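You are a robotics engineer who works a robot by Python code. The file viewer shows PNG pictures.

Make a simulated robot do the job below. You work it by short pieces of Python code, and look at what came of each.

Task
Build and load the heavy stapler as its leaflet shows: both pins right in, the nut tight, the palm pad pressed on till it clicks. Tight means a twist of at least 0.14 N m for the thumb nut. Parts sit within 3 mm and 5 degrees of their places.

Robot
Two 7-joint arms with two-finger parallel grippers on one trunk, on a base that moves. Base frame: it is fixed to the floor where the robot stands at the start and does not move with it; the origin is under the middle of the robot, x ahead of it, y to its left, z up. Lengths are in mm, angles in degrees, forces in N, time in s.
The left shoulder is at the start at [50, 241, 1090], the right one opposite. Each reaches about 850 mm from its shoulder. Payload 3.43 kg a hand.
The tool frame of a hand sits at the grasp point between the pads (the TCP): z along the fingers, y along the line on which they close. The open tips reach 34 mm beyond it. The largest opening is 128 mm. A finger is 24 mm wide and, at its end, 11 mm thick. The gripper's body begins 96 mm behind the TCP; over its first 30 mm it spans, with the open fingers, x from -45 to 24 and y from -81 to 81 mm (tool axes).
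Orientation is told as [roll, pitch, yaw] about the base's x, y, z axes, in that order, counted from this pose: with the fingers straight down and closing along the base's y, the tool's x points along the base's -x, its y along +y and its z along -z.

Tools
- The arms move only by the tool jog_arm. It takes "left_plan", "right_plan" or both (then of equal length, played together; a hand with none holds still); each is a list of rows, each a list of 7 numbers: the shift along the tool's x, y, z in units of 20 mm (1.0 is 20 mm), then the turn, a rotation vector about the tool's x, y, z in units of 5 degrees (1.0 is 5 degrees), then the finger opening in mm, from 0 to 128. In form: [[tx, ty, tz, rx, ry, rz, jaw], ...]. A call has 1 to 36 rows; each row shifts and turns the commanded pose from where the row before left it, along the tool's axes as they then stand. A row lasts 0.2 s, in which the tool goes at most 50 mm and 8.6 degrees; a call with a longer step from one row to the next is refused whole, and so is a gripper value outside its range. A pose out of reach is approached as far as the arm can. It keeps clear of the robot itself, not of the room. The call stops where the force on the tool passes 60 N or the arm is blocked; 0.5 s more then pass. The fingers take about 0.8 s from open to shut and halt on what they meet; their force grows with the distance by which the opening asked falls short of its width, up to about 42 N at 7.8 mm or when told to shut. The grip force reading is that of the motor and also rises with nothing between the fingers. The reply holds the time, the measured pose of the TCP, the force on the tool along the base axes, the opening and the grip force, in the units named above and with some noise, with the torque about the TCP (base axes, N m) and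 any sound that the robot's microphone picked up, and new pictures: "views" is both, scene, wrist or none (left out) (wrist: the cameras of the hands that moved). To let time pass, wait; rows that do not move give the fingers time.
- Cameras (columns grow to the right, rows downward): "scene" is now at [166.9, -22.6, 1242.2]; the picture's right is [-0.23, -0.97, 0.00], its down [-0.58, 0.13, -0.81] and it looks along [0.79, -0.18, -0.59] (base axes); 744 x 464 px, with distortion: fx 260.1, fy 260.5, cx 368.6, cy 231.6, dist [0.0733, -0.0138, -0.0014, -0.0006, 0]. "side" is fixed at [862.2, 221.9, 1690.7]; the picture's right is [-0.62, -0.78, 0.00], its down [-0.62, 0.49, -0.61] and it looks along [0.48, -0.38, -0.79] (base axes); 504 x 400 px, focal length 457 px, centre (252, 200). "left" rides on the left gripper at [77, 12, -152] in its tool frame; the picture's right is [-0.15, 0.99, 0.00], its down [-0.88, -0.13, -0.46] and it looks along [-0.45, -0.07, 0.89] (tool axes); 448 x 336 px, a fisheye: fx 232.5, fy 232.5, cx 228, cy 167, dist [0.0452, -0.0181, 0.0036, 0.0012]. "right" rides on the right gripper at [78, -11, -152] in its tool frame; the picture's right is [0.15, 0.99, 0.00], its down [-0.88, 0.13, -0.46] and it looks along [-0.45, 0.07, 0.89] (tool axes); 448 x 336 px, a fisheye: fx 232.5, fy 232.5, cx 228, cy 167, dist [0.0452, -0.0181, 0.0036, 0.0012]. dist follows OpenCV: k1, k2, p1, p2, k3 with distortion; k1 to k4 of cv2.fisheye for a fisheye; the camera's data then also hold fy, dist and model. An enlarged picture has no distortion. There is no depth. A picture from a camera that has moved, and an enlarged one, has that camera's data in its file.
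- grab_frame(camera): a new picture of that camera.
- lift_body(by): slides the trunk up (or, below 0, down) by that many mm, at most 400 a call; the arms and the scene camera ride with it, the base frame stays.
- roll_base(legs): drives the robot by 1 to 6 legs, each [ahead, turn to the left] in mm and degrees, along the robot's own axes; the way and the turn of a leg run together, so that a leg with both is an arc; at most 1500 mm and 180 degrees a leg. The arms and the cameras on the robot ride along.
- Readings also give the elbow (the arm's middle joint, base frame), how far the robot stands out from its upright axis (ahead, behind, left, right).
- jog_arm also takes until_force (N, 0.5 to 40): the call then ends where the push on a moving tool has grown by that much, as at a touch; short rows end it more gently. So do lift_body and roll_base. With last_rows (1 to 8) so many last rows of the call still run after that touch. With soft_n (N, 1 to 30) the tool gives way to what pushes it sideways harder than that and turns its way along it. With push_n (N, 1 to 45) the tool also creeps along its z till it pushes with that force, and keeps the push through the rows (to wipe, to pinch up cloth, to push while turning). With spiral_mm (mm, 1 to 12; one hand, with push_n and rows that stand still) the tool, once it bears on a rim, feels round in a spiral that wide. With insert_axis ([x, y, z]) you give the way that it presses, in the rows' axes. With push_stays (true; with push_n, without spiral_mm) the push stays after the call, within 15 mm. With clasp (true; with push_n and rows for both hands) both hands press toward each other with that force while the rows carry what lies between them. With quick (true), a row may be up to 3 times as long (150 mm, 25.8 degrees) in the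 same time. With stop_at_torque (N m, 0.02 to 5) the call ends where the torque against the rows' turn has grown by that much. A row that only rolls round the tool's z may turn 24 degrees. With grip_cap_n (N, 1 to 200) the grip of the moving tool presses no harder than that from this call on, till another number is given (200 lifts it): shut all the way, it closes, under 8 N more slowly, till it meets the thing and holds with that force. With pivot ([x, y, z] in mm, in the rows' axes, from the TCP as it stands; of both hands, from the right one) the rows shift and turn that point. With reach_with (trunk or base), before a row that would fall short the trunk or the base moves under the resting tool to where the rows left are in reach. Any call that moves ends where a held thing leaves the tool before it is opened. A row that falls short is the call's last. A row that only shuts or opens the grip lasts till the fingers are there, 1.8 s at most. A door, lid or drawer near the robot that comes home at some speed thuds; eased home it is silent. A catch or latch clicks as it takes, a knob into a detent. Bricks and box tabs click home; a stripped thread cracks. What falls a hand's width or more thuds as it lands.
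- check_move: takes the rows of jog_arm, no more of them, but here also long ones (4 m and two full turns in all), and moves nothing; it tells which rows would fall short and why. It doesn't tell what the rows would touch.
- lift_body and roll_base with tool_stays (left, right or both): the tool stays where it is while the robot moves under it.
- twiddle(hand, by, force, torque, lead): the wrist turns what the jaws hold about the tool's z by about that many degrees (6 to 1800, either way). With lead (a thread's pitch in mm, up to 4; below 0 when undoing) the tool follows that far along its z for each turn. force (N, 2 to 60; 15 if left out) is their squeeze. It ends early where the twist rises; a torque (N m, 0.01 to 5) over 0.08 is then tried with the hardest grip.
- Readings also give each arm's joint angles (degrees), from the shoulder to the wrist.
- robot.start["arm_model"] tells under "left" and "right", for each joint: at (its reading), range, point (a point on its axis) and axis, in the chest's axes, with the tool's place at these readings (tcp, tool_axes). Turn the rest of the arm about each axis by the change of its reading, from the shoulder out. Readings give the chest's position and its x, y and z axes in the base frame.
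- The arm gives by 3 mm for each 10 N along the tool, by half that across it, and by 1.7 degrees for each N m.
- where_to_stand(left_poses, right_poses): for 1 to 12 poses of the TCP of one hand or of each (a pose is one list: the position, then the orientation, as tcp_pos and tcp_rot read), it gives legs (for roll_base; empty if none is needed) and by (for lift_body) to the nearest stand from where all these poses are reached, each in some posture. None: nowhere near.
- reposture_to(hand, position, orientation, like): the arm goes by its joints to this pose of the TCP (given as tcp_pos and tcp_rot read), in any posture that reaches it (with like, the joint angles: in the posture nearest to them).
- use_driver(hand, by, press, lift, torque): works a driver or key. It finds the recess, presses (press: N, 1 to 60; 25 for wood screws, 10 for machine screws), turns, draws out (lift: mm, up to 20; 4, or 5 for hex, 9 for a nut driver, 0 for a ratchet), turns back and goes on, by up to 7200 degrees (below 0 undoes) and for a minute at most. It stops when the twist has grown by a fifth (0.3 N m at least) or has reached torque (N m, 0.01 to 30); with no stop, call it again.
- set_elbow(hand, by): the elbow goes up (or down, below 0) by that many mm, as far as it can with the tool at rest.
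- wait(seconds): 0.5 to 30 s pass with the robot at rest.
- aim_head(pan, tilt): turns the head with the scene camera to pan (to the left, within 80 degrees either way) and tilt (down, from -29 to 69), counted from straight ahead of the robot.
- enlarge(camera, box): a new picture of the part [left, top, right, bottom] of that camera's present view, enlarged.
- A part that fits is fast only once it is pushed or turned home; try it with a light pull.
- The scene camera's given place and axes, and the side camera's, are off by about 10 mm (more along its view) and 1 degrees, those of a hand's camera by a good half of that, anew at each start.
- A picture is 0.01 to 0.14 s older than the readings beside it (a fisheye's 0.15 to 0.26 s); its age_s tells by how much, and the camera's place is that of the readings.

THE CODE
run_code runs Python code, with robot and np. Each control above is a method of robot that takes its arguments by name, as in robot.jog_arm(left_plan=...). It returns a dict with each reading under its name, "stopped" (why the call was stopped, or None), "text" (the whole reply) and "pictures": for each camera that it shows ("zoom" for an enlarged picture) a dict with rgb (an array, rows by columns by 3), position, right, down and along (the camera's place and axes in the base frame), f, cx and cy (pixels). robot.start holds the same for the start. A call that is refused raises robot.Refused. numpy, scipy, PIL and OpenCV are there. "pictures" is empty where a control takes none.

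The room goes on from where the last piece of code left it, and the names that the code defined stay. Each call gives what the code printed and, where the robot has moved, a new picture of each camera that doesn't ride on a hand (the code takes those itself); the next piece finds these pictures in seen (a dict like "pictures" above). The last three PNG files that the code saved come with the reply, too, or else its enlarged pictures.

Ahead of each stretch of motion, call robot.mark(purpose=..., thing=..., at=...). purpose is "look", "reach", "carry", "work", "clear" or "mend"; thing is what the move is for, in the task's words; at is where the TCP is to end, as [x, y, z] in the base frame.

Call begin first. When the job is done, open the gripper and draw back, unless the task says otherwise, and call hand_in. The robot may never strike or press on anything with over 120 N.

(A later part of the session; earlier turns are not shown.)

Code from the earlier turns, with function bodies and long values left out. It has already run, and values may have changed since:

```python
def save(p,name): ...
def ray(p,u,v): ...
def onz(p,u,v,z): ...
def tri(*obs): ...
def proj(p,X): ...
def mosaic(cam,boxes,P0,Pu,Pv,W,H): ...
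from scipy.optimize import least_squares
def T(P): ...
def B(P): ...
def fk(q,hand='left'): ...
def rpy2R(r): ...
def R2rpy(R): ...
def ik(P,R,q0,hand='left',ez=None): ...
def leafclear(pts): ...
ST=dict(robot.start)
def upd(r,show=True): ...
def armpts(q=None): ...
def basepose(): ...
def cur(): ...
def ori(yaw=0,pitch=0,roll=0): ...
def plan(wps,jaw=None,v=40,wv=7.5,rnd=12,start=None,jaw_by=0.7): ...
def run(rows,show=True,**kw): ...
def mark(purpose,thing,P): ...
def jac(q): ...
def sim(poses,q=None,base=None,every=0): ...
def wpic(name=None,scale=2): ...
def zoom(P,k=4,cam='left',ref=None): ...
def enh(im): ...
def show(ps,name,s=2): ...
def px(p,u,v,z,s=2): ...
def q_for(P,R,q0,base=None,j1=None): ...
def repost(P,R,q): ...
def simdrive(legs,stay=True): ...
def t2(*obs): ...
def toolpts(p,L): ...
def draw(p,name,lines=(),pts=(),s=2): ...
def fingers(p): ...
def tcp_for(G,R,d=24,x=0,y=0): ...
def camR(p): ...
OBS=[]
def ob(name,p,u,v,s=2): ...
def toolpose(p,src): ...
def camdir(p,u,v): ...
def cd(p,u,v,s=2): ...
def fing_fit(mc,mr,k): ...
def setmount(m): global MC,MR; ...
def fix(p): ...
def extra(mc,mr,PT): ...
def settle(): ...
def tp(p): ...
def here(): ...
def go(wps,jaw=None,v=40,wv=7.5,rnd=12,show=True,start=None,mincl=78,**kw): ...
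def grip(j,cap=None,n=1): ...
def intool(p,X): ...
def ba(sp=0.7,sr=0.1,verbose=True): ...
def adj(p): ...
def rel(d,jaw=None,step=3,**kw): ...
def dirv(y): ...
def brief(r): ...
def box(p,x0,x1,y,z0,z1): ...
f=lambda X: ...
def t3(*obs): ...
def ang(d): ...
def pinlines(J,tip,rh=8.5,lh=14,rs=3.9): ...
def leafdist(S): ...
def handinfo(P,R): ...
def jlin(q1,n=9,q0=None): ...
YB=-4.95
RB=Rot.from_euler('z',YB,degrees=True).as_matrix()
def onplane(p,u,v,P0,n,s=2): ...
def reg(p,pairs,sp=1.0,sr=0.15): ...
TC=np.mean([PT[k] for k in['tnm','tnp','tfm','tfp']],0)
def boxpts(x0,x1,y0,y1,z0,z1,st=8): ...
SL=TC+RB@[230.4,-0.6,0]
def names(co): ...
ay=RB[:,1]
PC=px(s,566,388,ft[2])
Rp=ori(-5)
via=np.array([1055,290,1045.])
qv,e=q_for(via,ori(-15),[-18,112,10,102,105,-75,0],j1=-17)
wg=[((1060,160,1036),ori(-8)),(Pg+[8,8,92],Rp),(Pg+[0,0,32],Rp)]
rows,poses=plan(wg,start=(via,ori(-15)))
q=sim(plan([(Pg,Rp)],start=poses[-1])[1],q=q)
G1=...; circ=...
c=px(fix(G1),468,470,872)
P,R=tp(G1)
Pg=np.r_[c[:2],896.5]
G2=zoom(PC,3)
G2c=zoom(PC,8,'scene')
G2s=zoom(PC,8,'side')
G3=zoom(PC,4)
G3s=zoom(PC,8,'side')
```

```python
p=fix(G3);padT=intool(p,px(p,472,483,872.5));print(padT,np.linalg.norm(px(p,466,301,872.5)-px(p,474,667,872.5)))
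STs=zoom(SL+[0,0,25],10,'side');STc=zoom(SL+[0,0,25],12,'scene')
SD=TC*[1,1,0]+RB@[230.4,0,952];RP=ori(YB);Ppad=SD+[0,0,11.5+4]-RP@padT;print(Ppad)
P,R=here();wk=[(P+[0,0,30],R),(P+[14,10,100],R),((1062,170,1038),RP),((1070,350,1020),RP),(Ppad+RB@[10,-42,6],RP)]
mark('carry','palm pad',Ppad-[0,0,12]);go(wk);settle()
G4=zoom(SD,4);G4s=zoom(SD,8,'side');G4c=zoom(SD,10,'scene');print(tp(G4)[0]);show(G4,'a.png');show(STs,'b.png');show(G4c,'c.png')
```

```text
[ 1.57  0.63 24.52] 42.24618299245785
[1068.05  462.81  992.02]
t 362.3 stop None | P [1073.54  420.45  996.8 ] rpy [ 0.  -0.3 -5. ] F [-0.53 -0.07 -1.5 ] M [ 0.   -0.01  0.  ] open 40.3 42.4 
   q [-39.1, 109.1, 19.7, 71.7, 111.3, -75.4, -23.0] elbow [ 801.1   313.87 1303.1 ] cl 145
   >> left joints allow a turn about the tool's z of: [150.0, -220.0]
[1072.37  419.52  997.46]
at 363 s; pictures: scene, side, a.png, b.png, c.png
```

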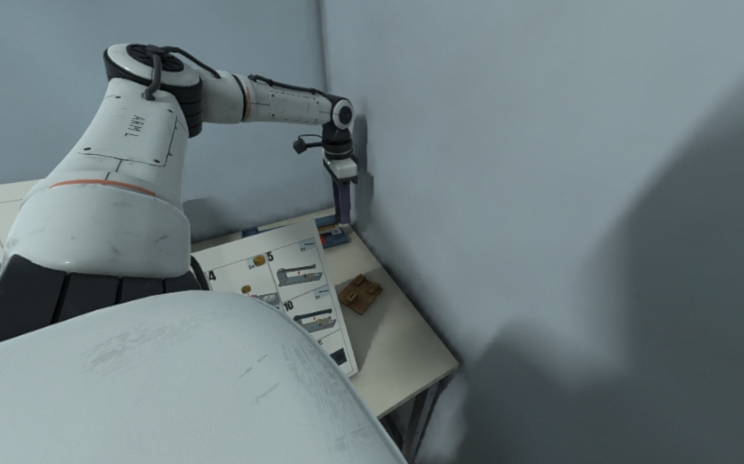

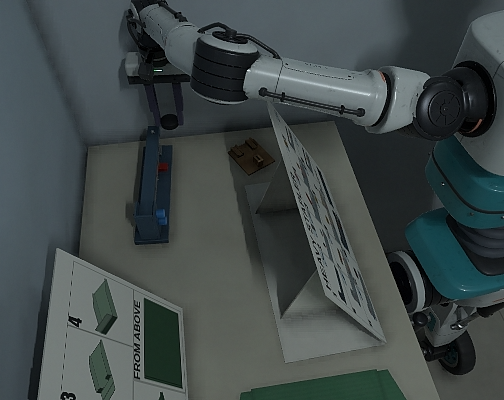

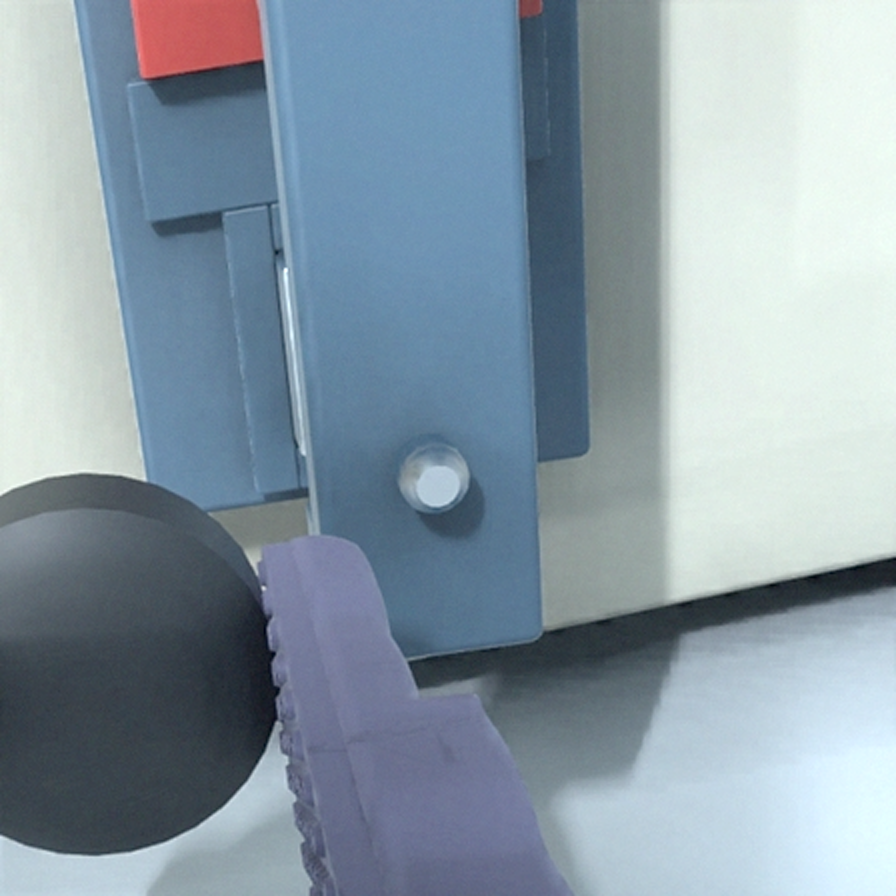

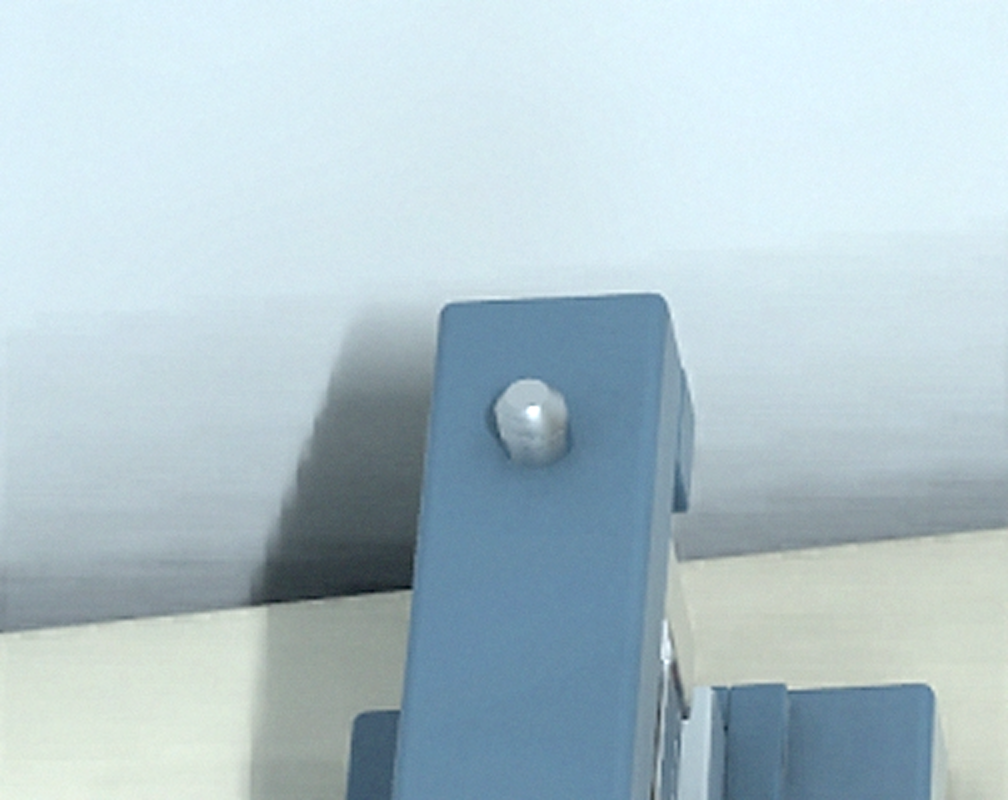

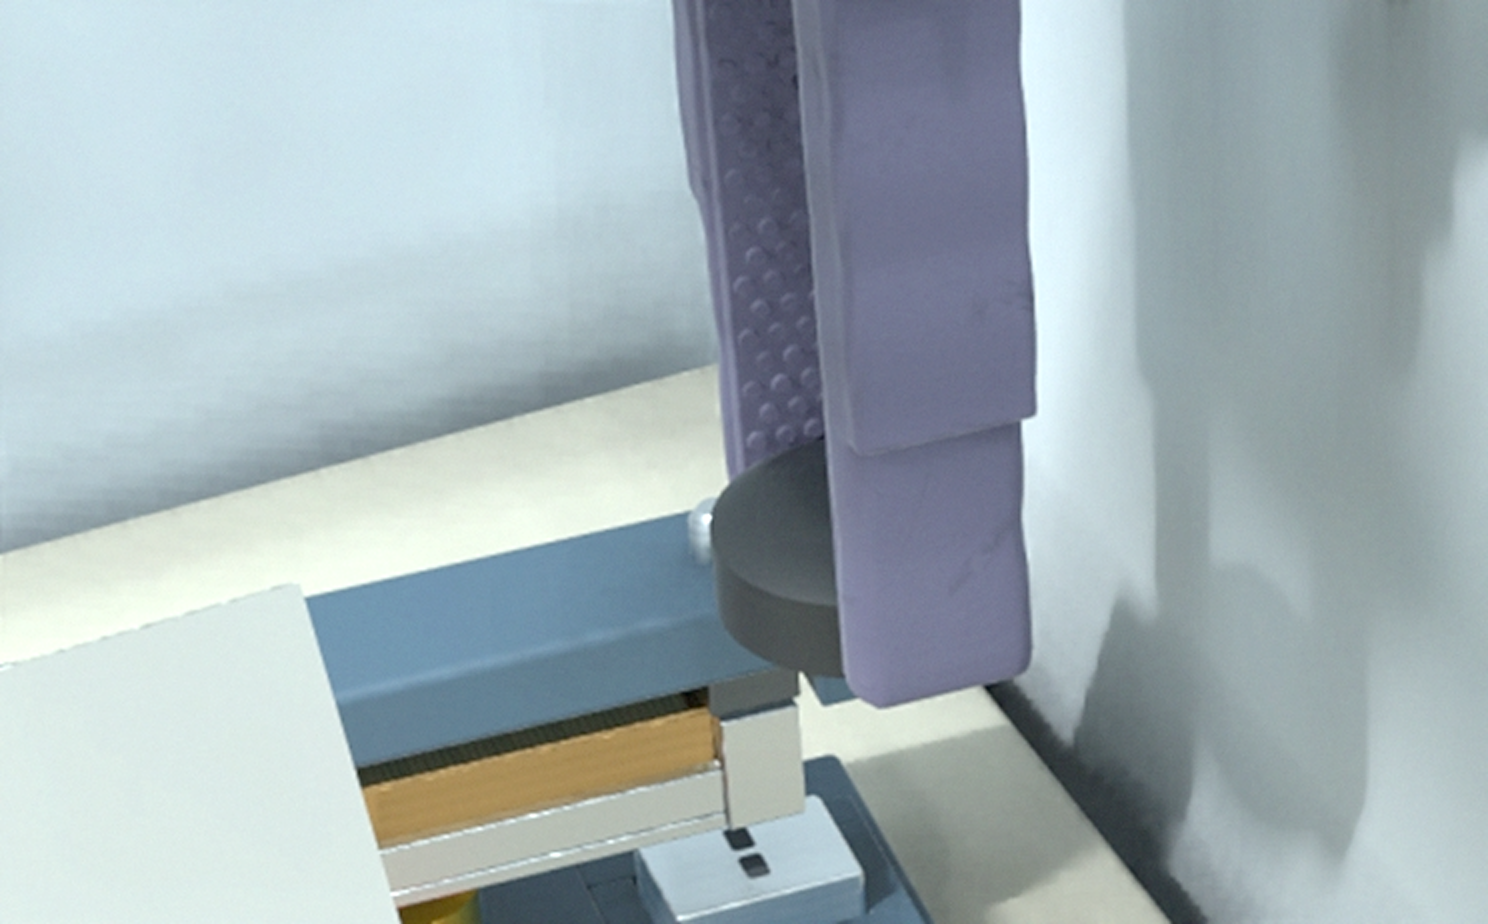

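```python
ob('stud',G4,436,486);ob('stud',STs,528,392);ob('lnp',G4,543,641);ob('lnp',STs,440,303);ob('bcp',G4,590,456);ob('bcp',STs,353,713)
PT=ba(verbose=False);print(f(PT['stud']),f(onplane(adj(STc),709,480,PT['stud'],ay)),f(PT['lnp']))
P,R=tp(adj(G4));pc=P+R@padT;print(f(P),f(tp(G4)[0]),f(pc))
draw(adj(G4s),'a.png',lines=[circ(pc,21.1),circ(pc-[0,0,11.4],21.1)],pts=[PT['stud']]);draw(adj(G4),'b.png',lines=[circ(pc,21.1),circ(pc-[0,0,11.4],21.1)],pts=[PT['stud']]);draw(adj(G4c),'c.png',lines=[circ(pc,21.1),circ(pc-[0,0,11.4],21.1)],pts=[PT['stud']])
```

```text
cost 25745.0 n 414 mount [-0.49  2.41  6.03  0.77  0.85  0.72] sd [0.32 0.25 0.97 0.06 0.06 0.05]
bad [('peg', 7, 3.7), ('st2', 6, 3.0), ('st3', 6, 2.6), ('st3', 7, 2.9), ('tfm', 0, 3.0), ('tnm', 0, 3.8), ('hu', 1, 2.6), ('slot', 6, 2.7), ('red', 0, 3.0), ('red', 7, 2.8), ('red', 7, 3.0), ('ledge', 6, 7.8), ('ledge', 7, 7.1), ('stud', 8, 22.3), ('sprI', 8, 8.2), ('sprI', 6, 16.6), ('pnm', 6, 16.8), ('pnm', 8, 15.8), ('pnp', 9, 8.7), ('pnp', 6, 6.5), ('pfm', 9, 3.8), ('pfm', 6, 5.4), ('pfp', 9, 4.1), ('pfp', 6, 5.7), ('stud', 9, 24.1), ('ledm', 9, 9.7), ('ledm', 6, 12.4), ('ledm', 6, 13.0), ('anvM', 11, 2.8), ('anvM', 6, 6.0), ('pnm', 11, 6.2), ('pnp', 11, 3.5), ('stud', 11, 12.4), ('stud', 6, 54.9), ('ledm', 11, 6.3), ('ledge', 11, 6.2), ('ledge', 6, 7.6), ('red', 12, 4.9), ('stud', 12, 46.7), ('stud', 13, 14.7), ('ledm', 12, 10.5), ('ledge', 12, 15.0), ('anvP', 12, 8.5), ('anvP', 13, 5.2), ('anvP', 6, 6.7), ('pA', 12, 5.6), ('pA', 7, 3.1), ('pB', 12, 3.1), ('d4', 12, 2.6), ('hc1', 12, 3.7), ('ledm', 13, 4.5), ('ledge', 13, 7.1), ('redP', 14, 2.6), ('redP', 6, 5.2), ('ledm', 14, 3.2), ('ledm2', 14, 5.3), ('ledm2', 11, 5.7), ('ledm2', 12, 7.0), ('nutR', 6, 3.8), ('peg', 16, 3.6), ('ledm2', 16, 7.0), ('r1', 16, 3.5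), ('r1', 6, 6.0), ('r2', 16, 2.5), ('sprP', 16, 6.9), ('sprP', 6, 10.8), ('sprP', 12, 11.8), ('tnm', 17, 2.7), ('magb', 17, 3.3), ('magb', 7, 3.4), ('magb', 6, 4.7), ('v4', 6, 2.6), ('tfm', 19, 3.1), ('tfp', 19, 2.7), ('r1', 20, 3.0), ('anvP', 20, 6.1), ('pA', 21, 3.7), ('tfp', 24, 3.3), ('n3', 6, 3.2), ('r4', 27, 2.6), ('pB', 30, 2.6), ('Mk4', 6, 2.6), ('tfp', 6, 3.0), ('stud', 36, 20.7), ('stud', 6, 182.8), ('bcp', 36, 4.4), ('bcp', 6, 9.5)]
[178.96  -1.05 916.28] [223.34  -1.05 950.18] [ 157.25   -9.74 1030.06]
[189.45 -44.51 983.67] [240.01 -43.39 997.46] [187.46 -44.11 959.18]
at 363 s; pictures: a.png, b.png, c.png
```

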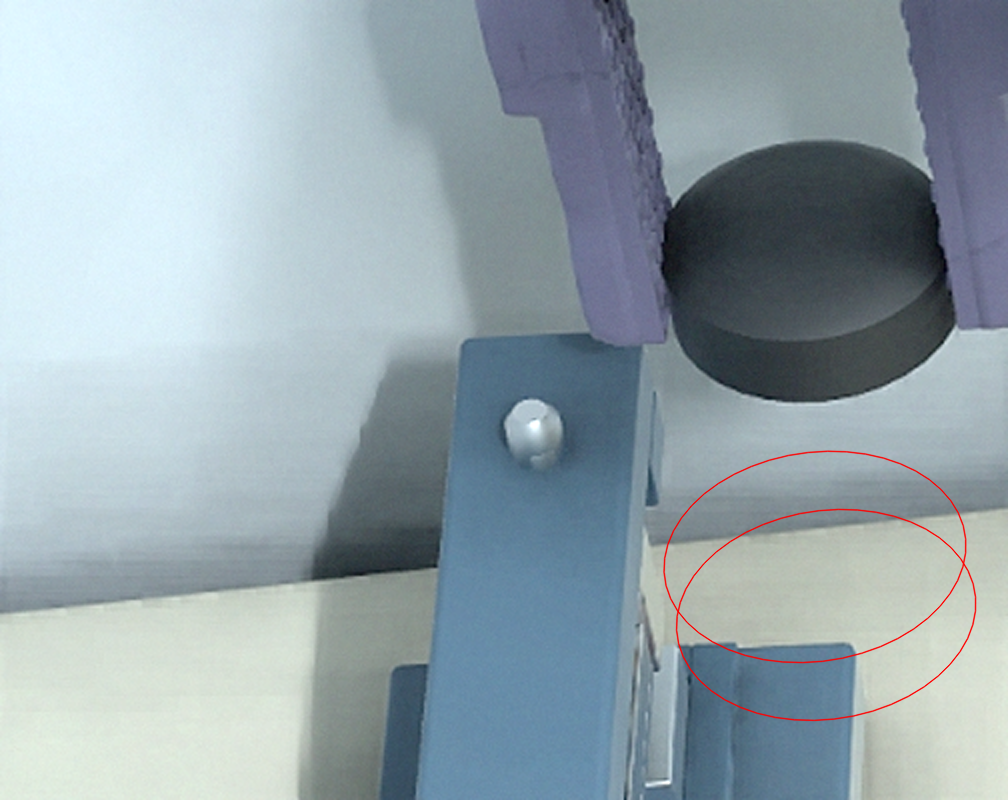

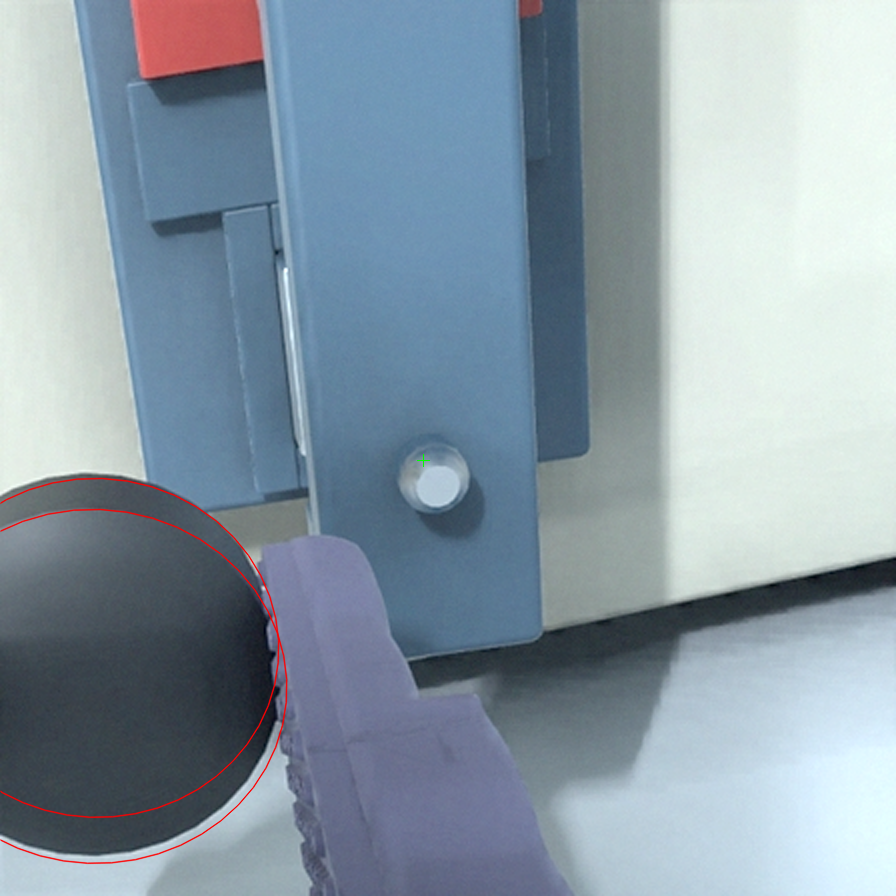

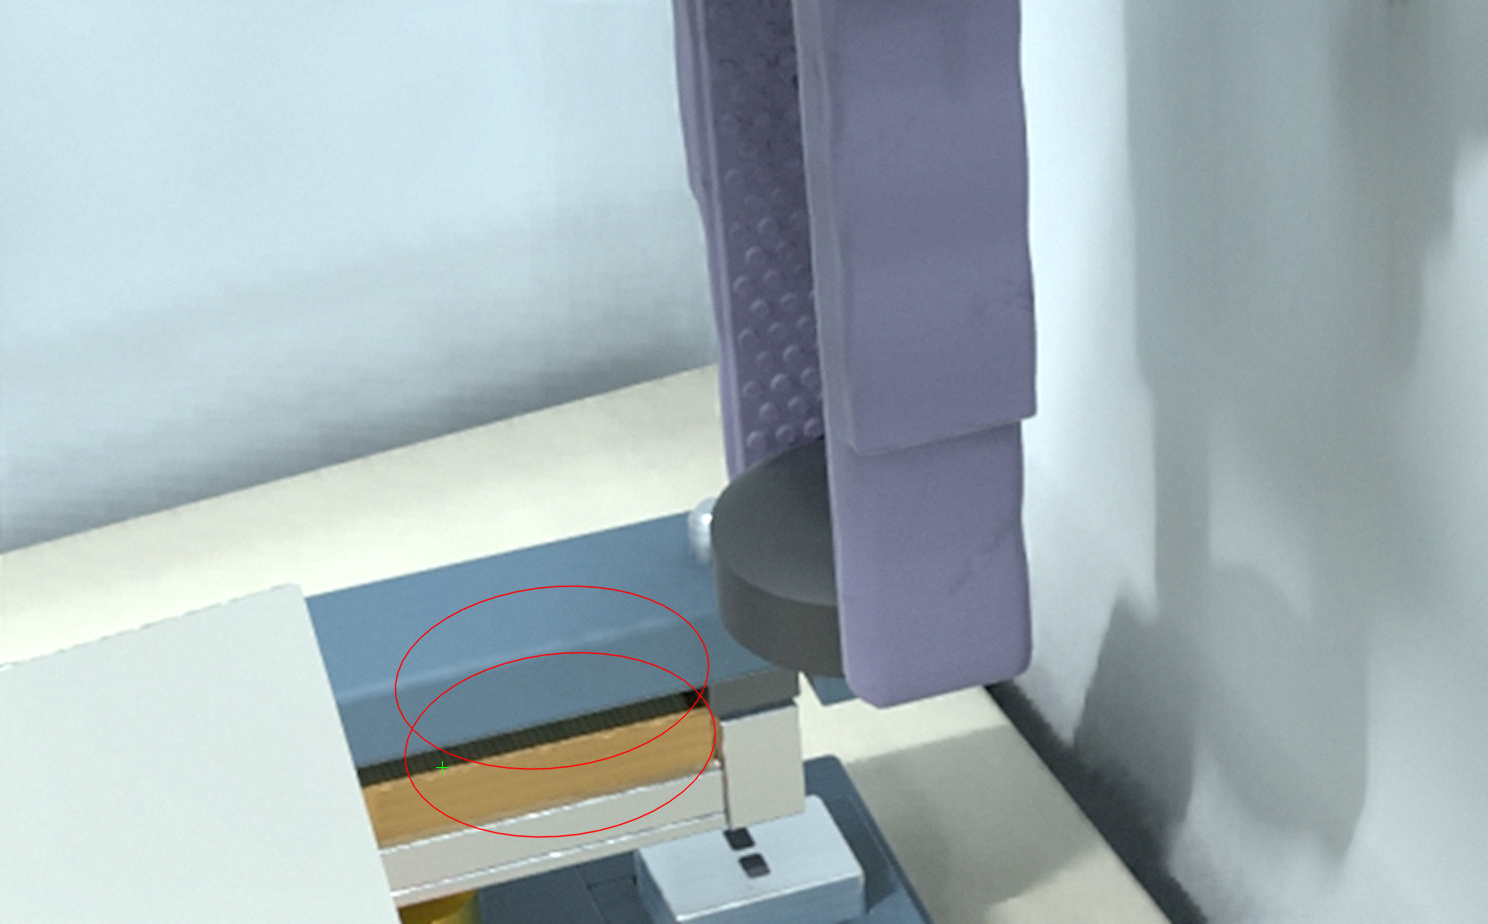

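```python
del OBS[-6:]
ob('Zstud',G4,436,486);ob('Zstud',STs,528,392);ob('Zstud',G4s,531,410);ob('Zlnp',G4,543,641);ob('Zlnp',STs,440,303)
ob('Zpad',G4,89,681);ob('Zpad',G4s,805,240)
PT=ba(verbose=False);SD=PT['Zstud'];print(f(SD),f(onplane(adj(STc),709,480,SD,ay)),f(PT['Zlnp']),f(PT['Zpad']))
P,R=tp(adj(G4));pc=P+R@padT;print(f(P),f(tp(G4)[0]),f(pc))
for p_,n_ in((G4s,'a.png'),(G4,'b.png'),(G4c,'c.png')): draw(adj(p_),n_,lines=[circ(pc,21.1),circ(pc-[0,0,11.4],21.1)],pts=[SD])
```

```text
cost 280.0 n 415 mount [0.45 3.02 4.12 0.82 0.3  0.86] sd [0.32 0.25 0.97 0.06 0.06 0.05]
bad [('pA', 12, 2.7), ('pA', 7, 2.8), ('d2', 12, 2.9), ('ledm', 14, 2.6), ('st2', 19, 2.7), ('r1', 20, 3.5), ('tnp', 20, 3.4), ('tfp', 24, 2.7)]
[229.19  -0.11 953.27] [223.58  -0.11 949.53] [255.53  13.5  943.35] [237.49 -42.28 975.83]
[240.07 -43.   997.64] [240.01 -43.39 997.46] [238.58 -42.32 973.11]
at 363 s; pictures: a.png, b.png, c.png
```

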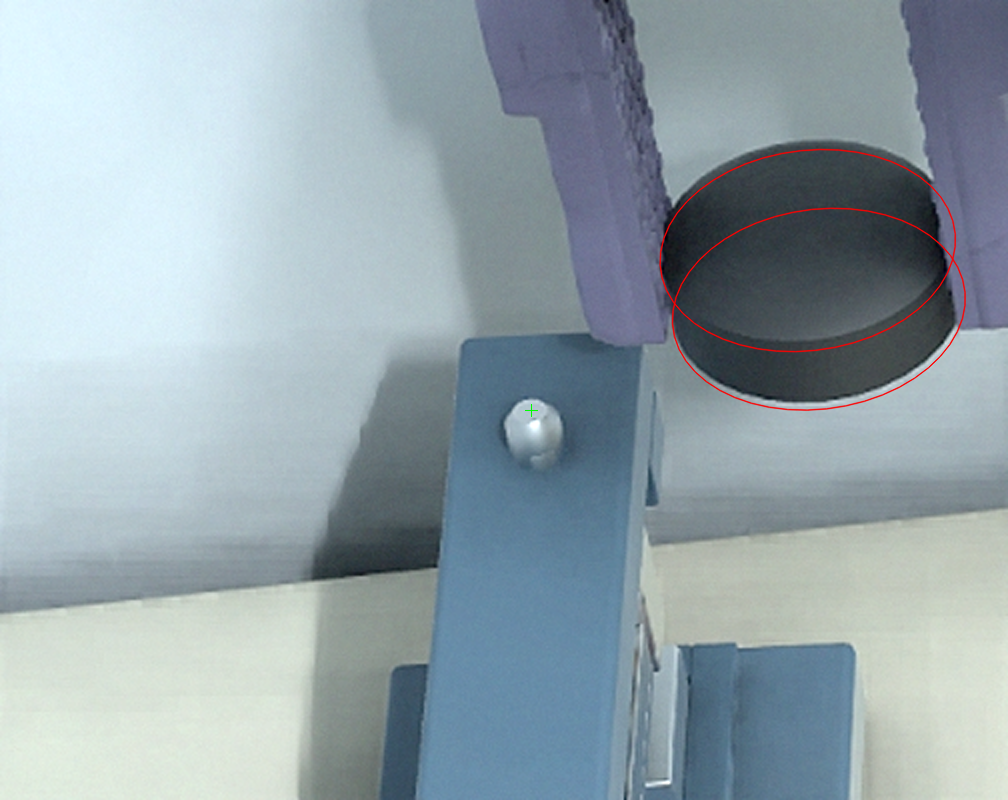

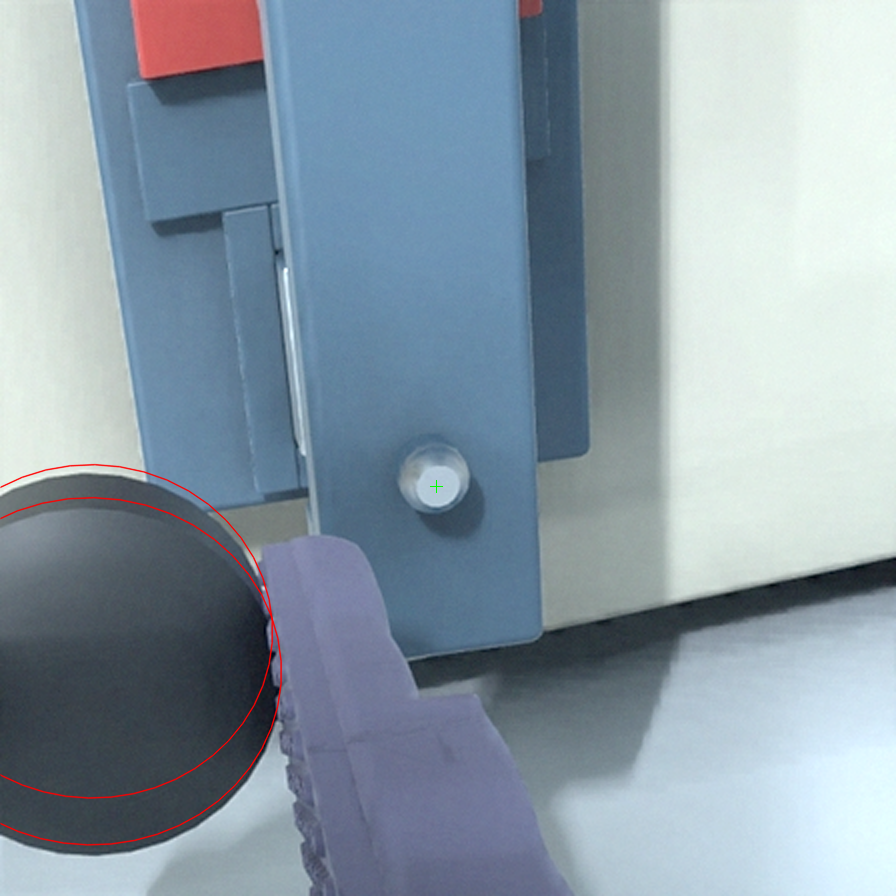

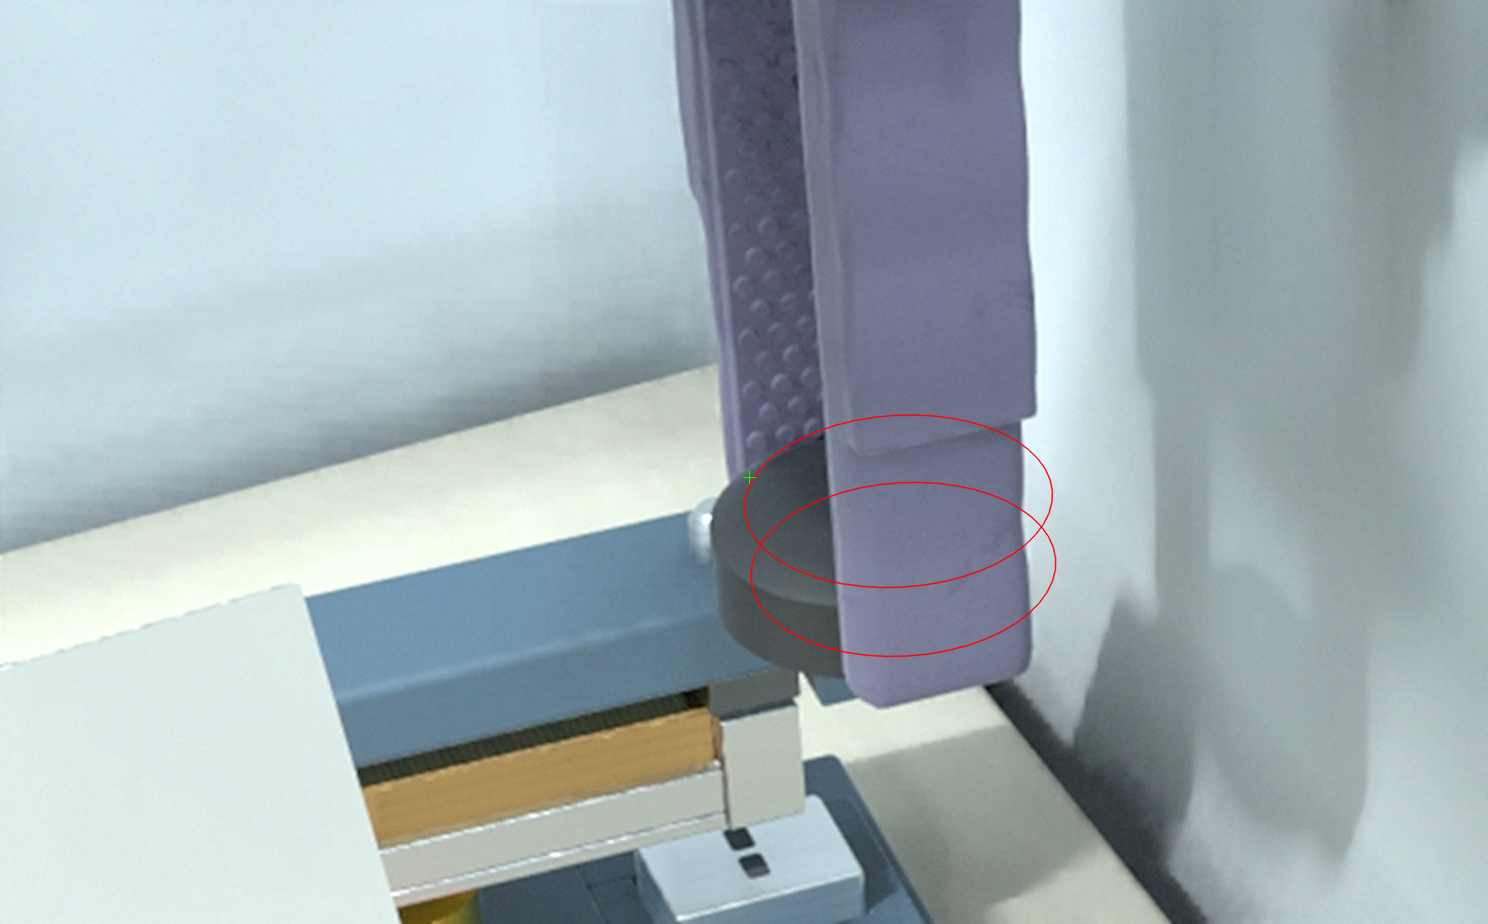

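```python
def fitpad(views,x0):
    def fn(x):
        e=[]
        for p_,top,bot in views:
            for uv in top: e.append(np.linalg.norm(px(p_,*uv,x[2])[:2]-x[:2])-x[3])
            for uv in bot: e.append(np.linalg.norm(px(p_,*uv,x[2]-x[4])[:2]-x[:2])-x[3])
        return np.array(e)
    s_=least_squares(fn,np.r_[x0,21,11.4]);print(s_.fun.round(2));return s_.x
xp=fitpad([(adj(G4),[(88,509),(93,855),(0,526),(0,834),(200,821),(255,764)],[(86,473),(0,495)]),(adj(G4s),[(792,341),(663,262),(818,140)],[(806,402)])],pc)
print(f(xp[:3]),xp[3:]);padT=intool(adj(G4),xp[:3]);print(padT,f(SD)-f(xp[:3]))
off=onplane(adj(STc),709,480,SD,ay)-SD;pc=xp[:3]
draw(adj(G4c),'a.png',lines=[circ(pc+off,xp[3]),circ(pc+off-[0,0,xp[4]],xp[3])],pts=[SD+off]);draw(adj(STc),'b.png',pts=[SD+off])
```

```text
[-0.08  0.1   0.12 -0.08 -0.03 -0.01  0.04 -0.07 -0.    0.01  0.    0.01]
[239.23 -42.76 974.34] [21.   11.86]
[ 0.92  0.19 23.3 ] [-10.04  42.65 -21.07]
at 363 s; pictures: a.png, b.png
```

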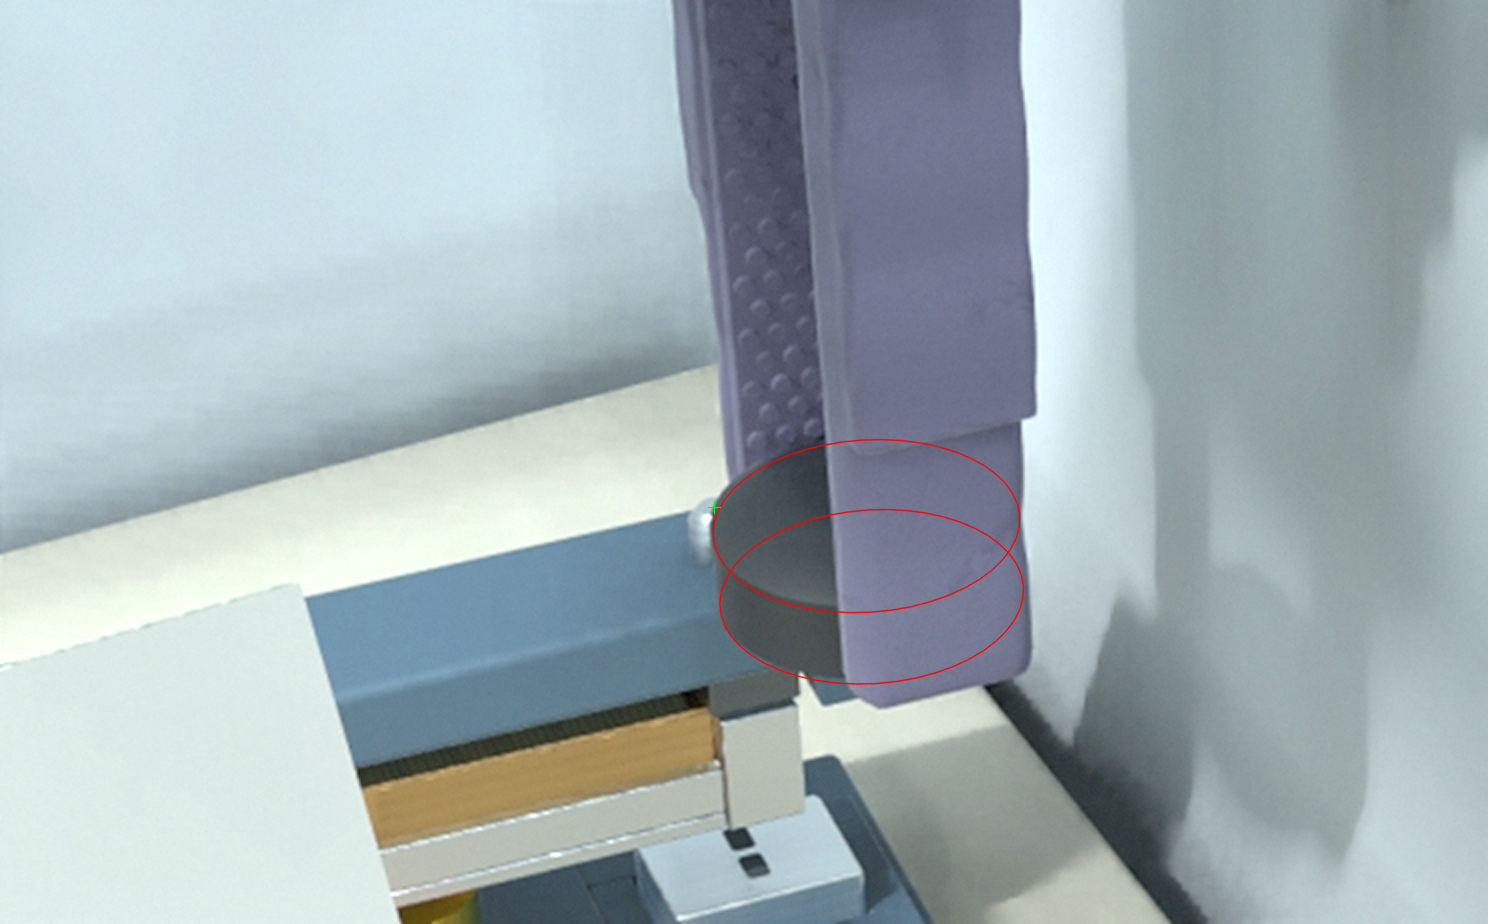

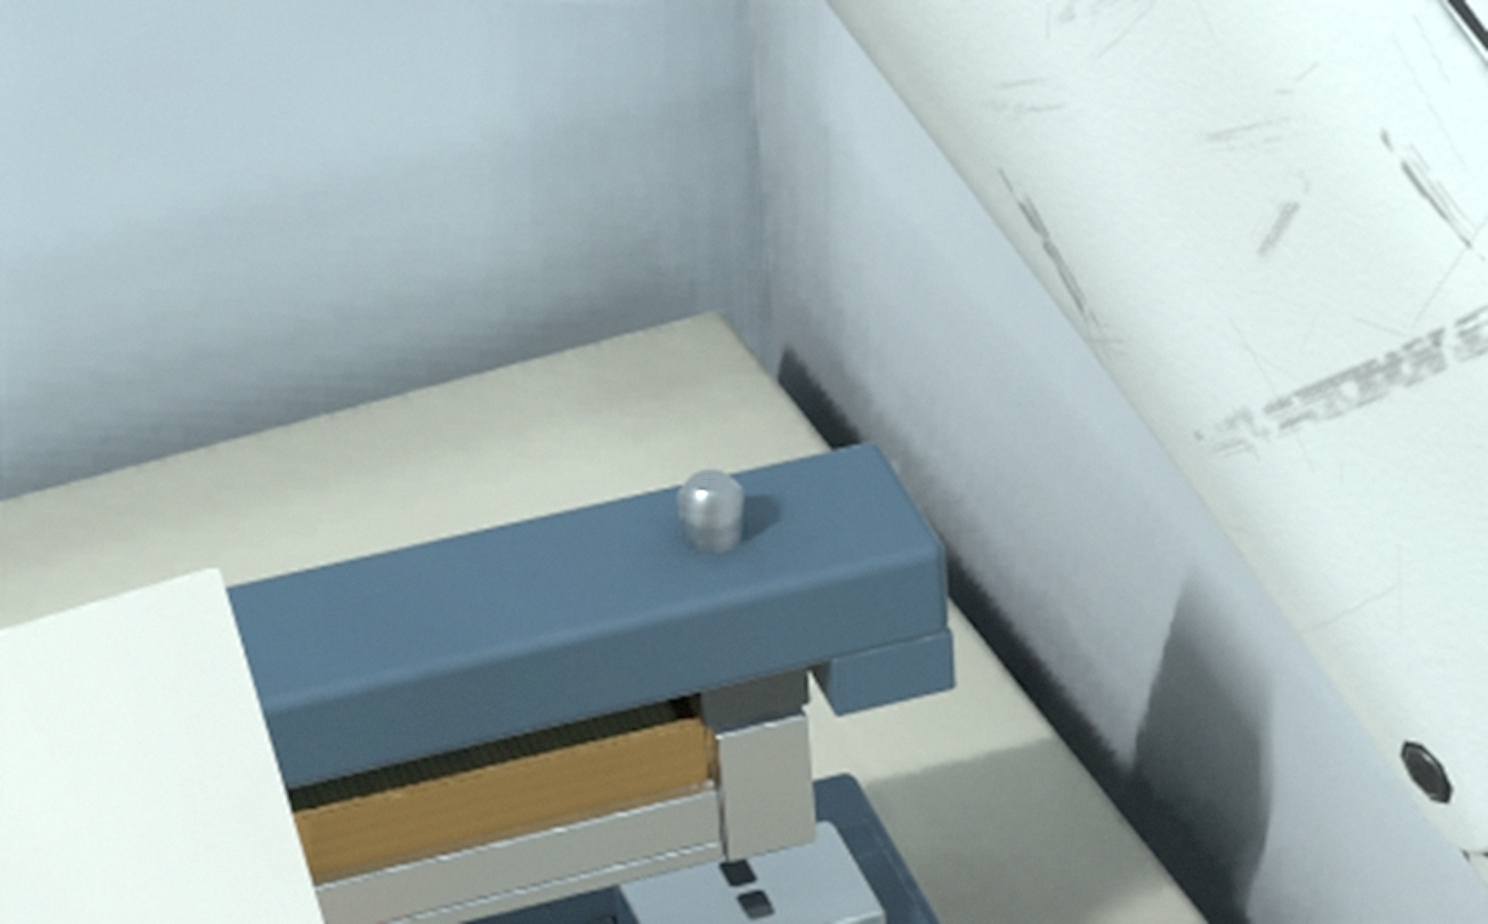

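```python
P,R=tp(adj(G4));Pt_=SD+[0,0,11.9+2.5]-RP@padT
r=go([(Pt_+[0,0,3]-ay*8,RP),(Pt_,RP)],start=(P,R),v=18,rnd=4);settle()
G5=zoom(SD+[0,0,10],3.5);G5s=zoom(SD,8,'side');G5c=zoom(SD,10,'scene');P,R=tp(G5);print(f(P+R@padT),R2rpy(R),f(SD))
pc=SD+[0,0,14.4]
draw(adj(G5s),'a.png',lines=[circ(pc,21),circ(pc-[0,0,11.9],21)],pts=[SD]);draw(adj(G5c),'b.png',lines=[circ(pc+off+[0,0,1.3],21),circ(pc+off+[0,0,1.3]-[0,0,11.9],21)],pts=[SD+off]);show(G5,'c.png')
```

```text
t 364.3 stop None | P [1067.59  464.07  992.  ] rpy [-0.  -0.2 -4.9] F [ 1.51  0.17 -0.4 ] M [ 0.   -0.01 -0.01] open 40.3 41.9 
   q [-47.4, 110.9, 22.4, 59.6, 116.5, -74.9, -33.1] elbow [ 818.25  309.56 1297.  ] cl 142
   >> left joints allow a turn about the tool's z of: [140.0, -220.0]
[229.9    0.31 967.94] [ 0.06 -0.26 -4.81] [229.19  -0.11 953.27]
at 365 s; pictures: scene, side, a.png, b.png, c.png
```

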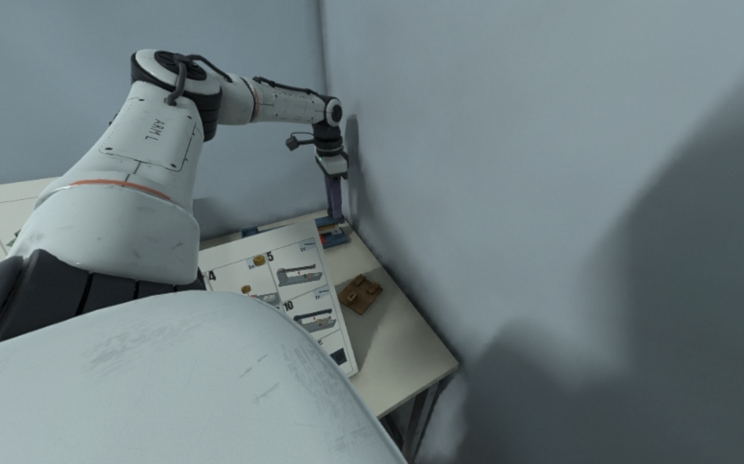

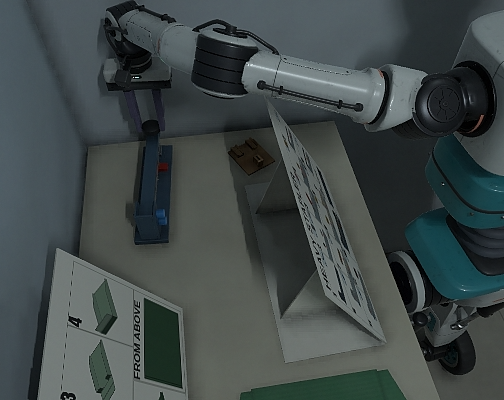

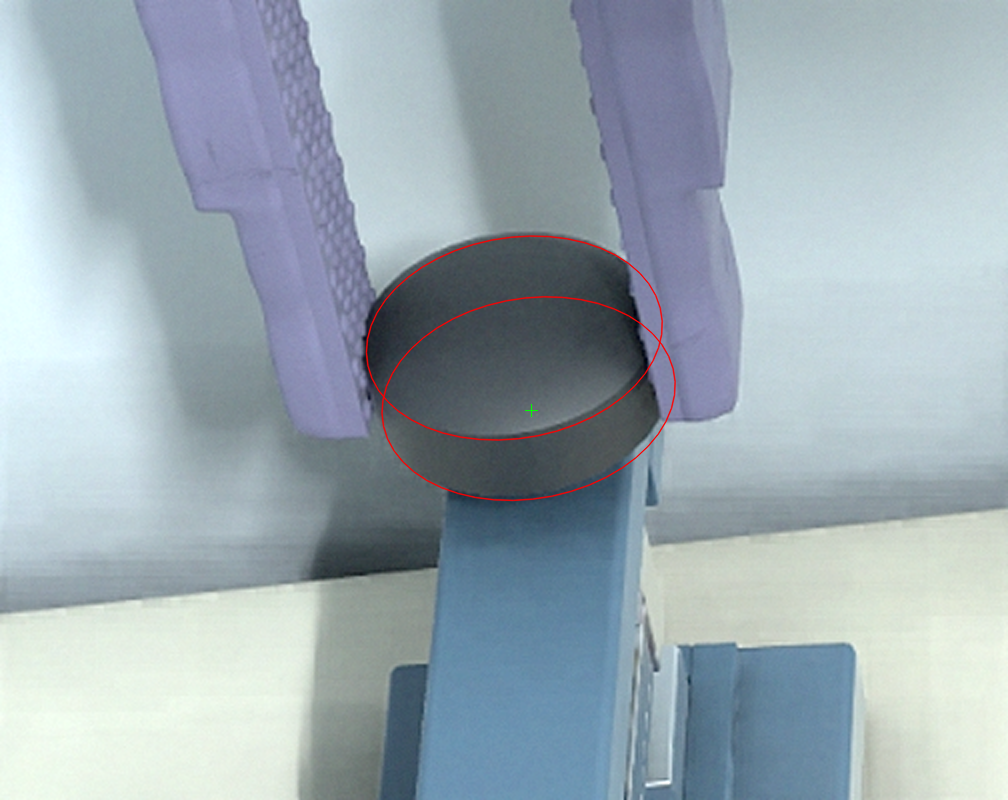

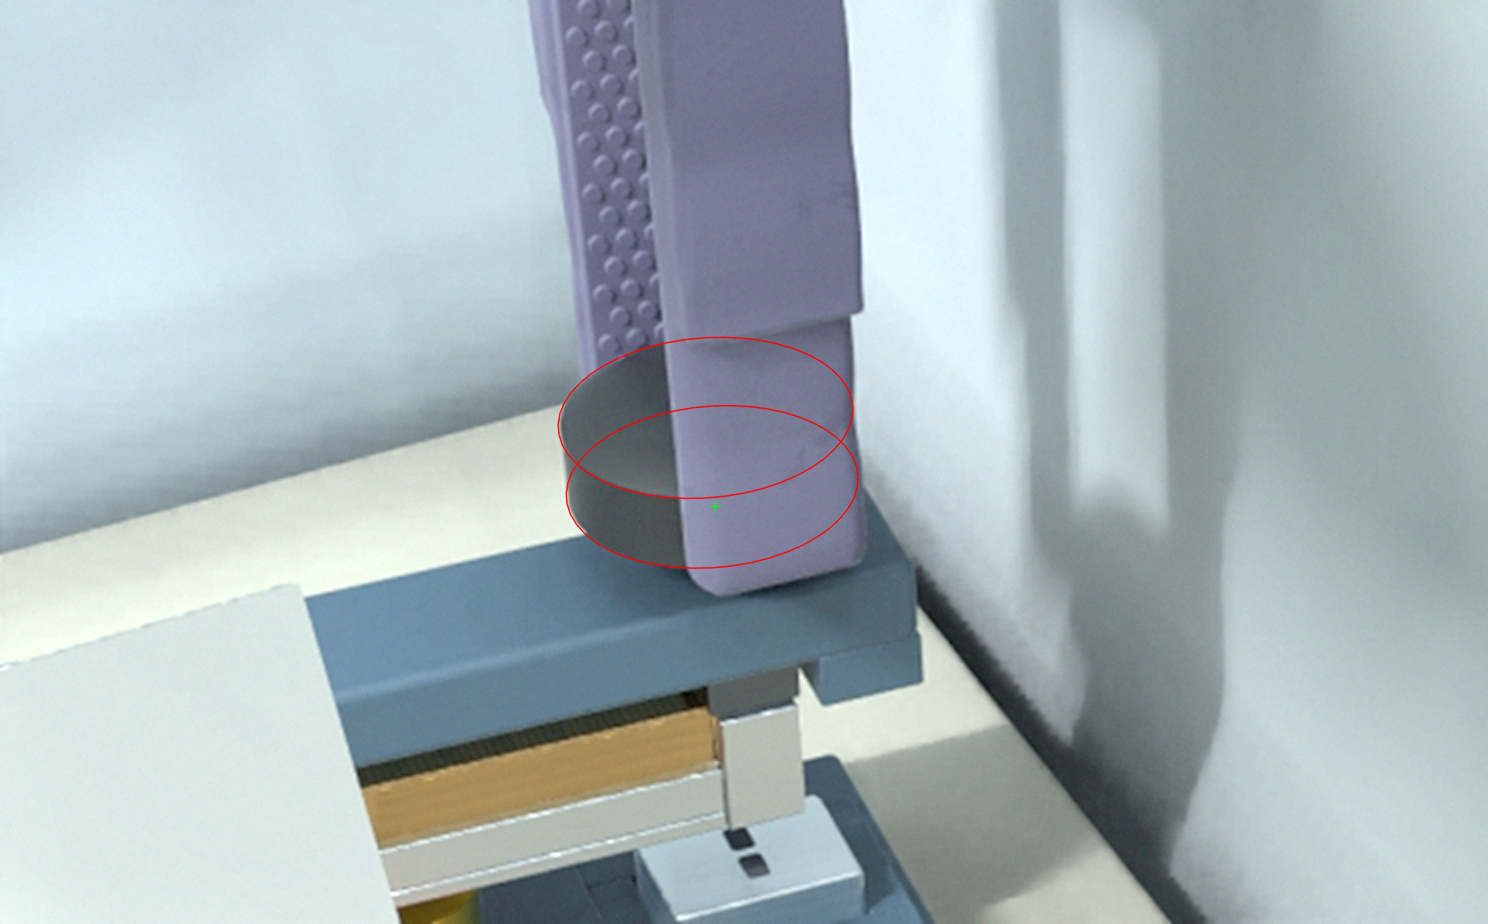

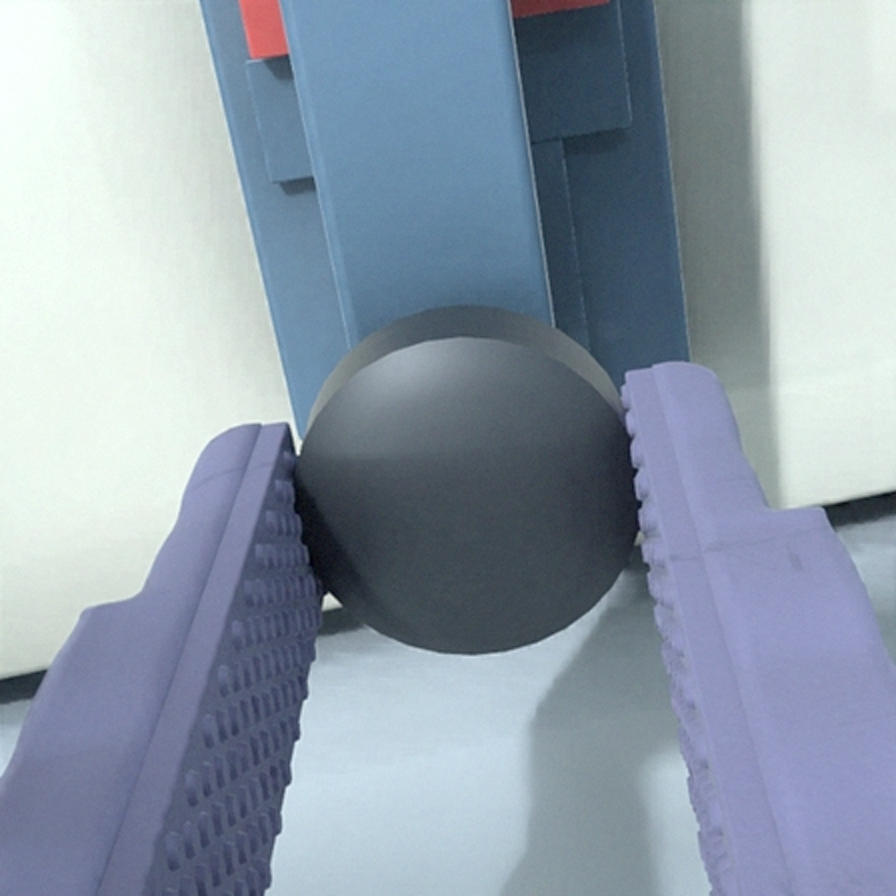

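```python
mark('work','palm pad',Pt_-[0,0,14])
r=run(rel(RB@[-0.3,-0.2,-14],step=2),until_force=6);print(r['text'][-600:]);settle();print(ST['left_wrist_force'])
G6s=zoom(SD,8,'side');G6c=zoom(SD,10,'scene');P,R=here();print(f(P+R@padT));show(G6s,'a.png');show(G6c,'b.png')
```

```text
t 366.7 stop None | P [1067.43  464.55  979.9 ] rpy [ 0.1 -0.1 -4.8] F [-1.03 -0.01  3.4 ] M [ 0.01  0.13 -0.01] open 40.3 42.0 
   q [-49.6, 111.0, 22.7, 59.5, 117.2, -73.2, -33.3] elbow [ 821.07  307.82 1291.9 ] cl 141
   >> left joints allow a turn about the tool's z of: [140.0, -220.0]
   >> heard: snap
[-16.9, 0.7, 70.8]
right_wrist_force: [0.6, -0.5, -0.9]
right_torque: [-0.05, 0.02, -0.04]
right_opening: 128.0
right_finger_force: 0.0
right_joint angles: [-15.1, 8.9, -3.6, 25.0, -37.8, 9.7, -48.3]
right_elbow: [854.1, -781.3, 926.4]
left joints allow a turn about the tool's z of: [140.0, -220.0]
trunk travel left (down, up): [-400.0, 1.0]
robot x, y, heading: [979.1, -515.9, -22.7]
stands out: [462.0, 280.0, 720.0, 424.0]
chest position: [976.5, -516.5, 1229.9]
chest axes: [[0.9219, -0.3874, 0.0004], [0.3874, 0.9219, 0.0004], [-0.0005, -0.0002, 1.0]]
head pan, tilt: [54.9, 38.0]
heard: snap
[-0.2, 1.5, 4.0]
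[229.73  -0.5  955.72]
at 367 s; pictures: scene, side, a.png, b.png
```

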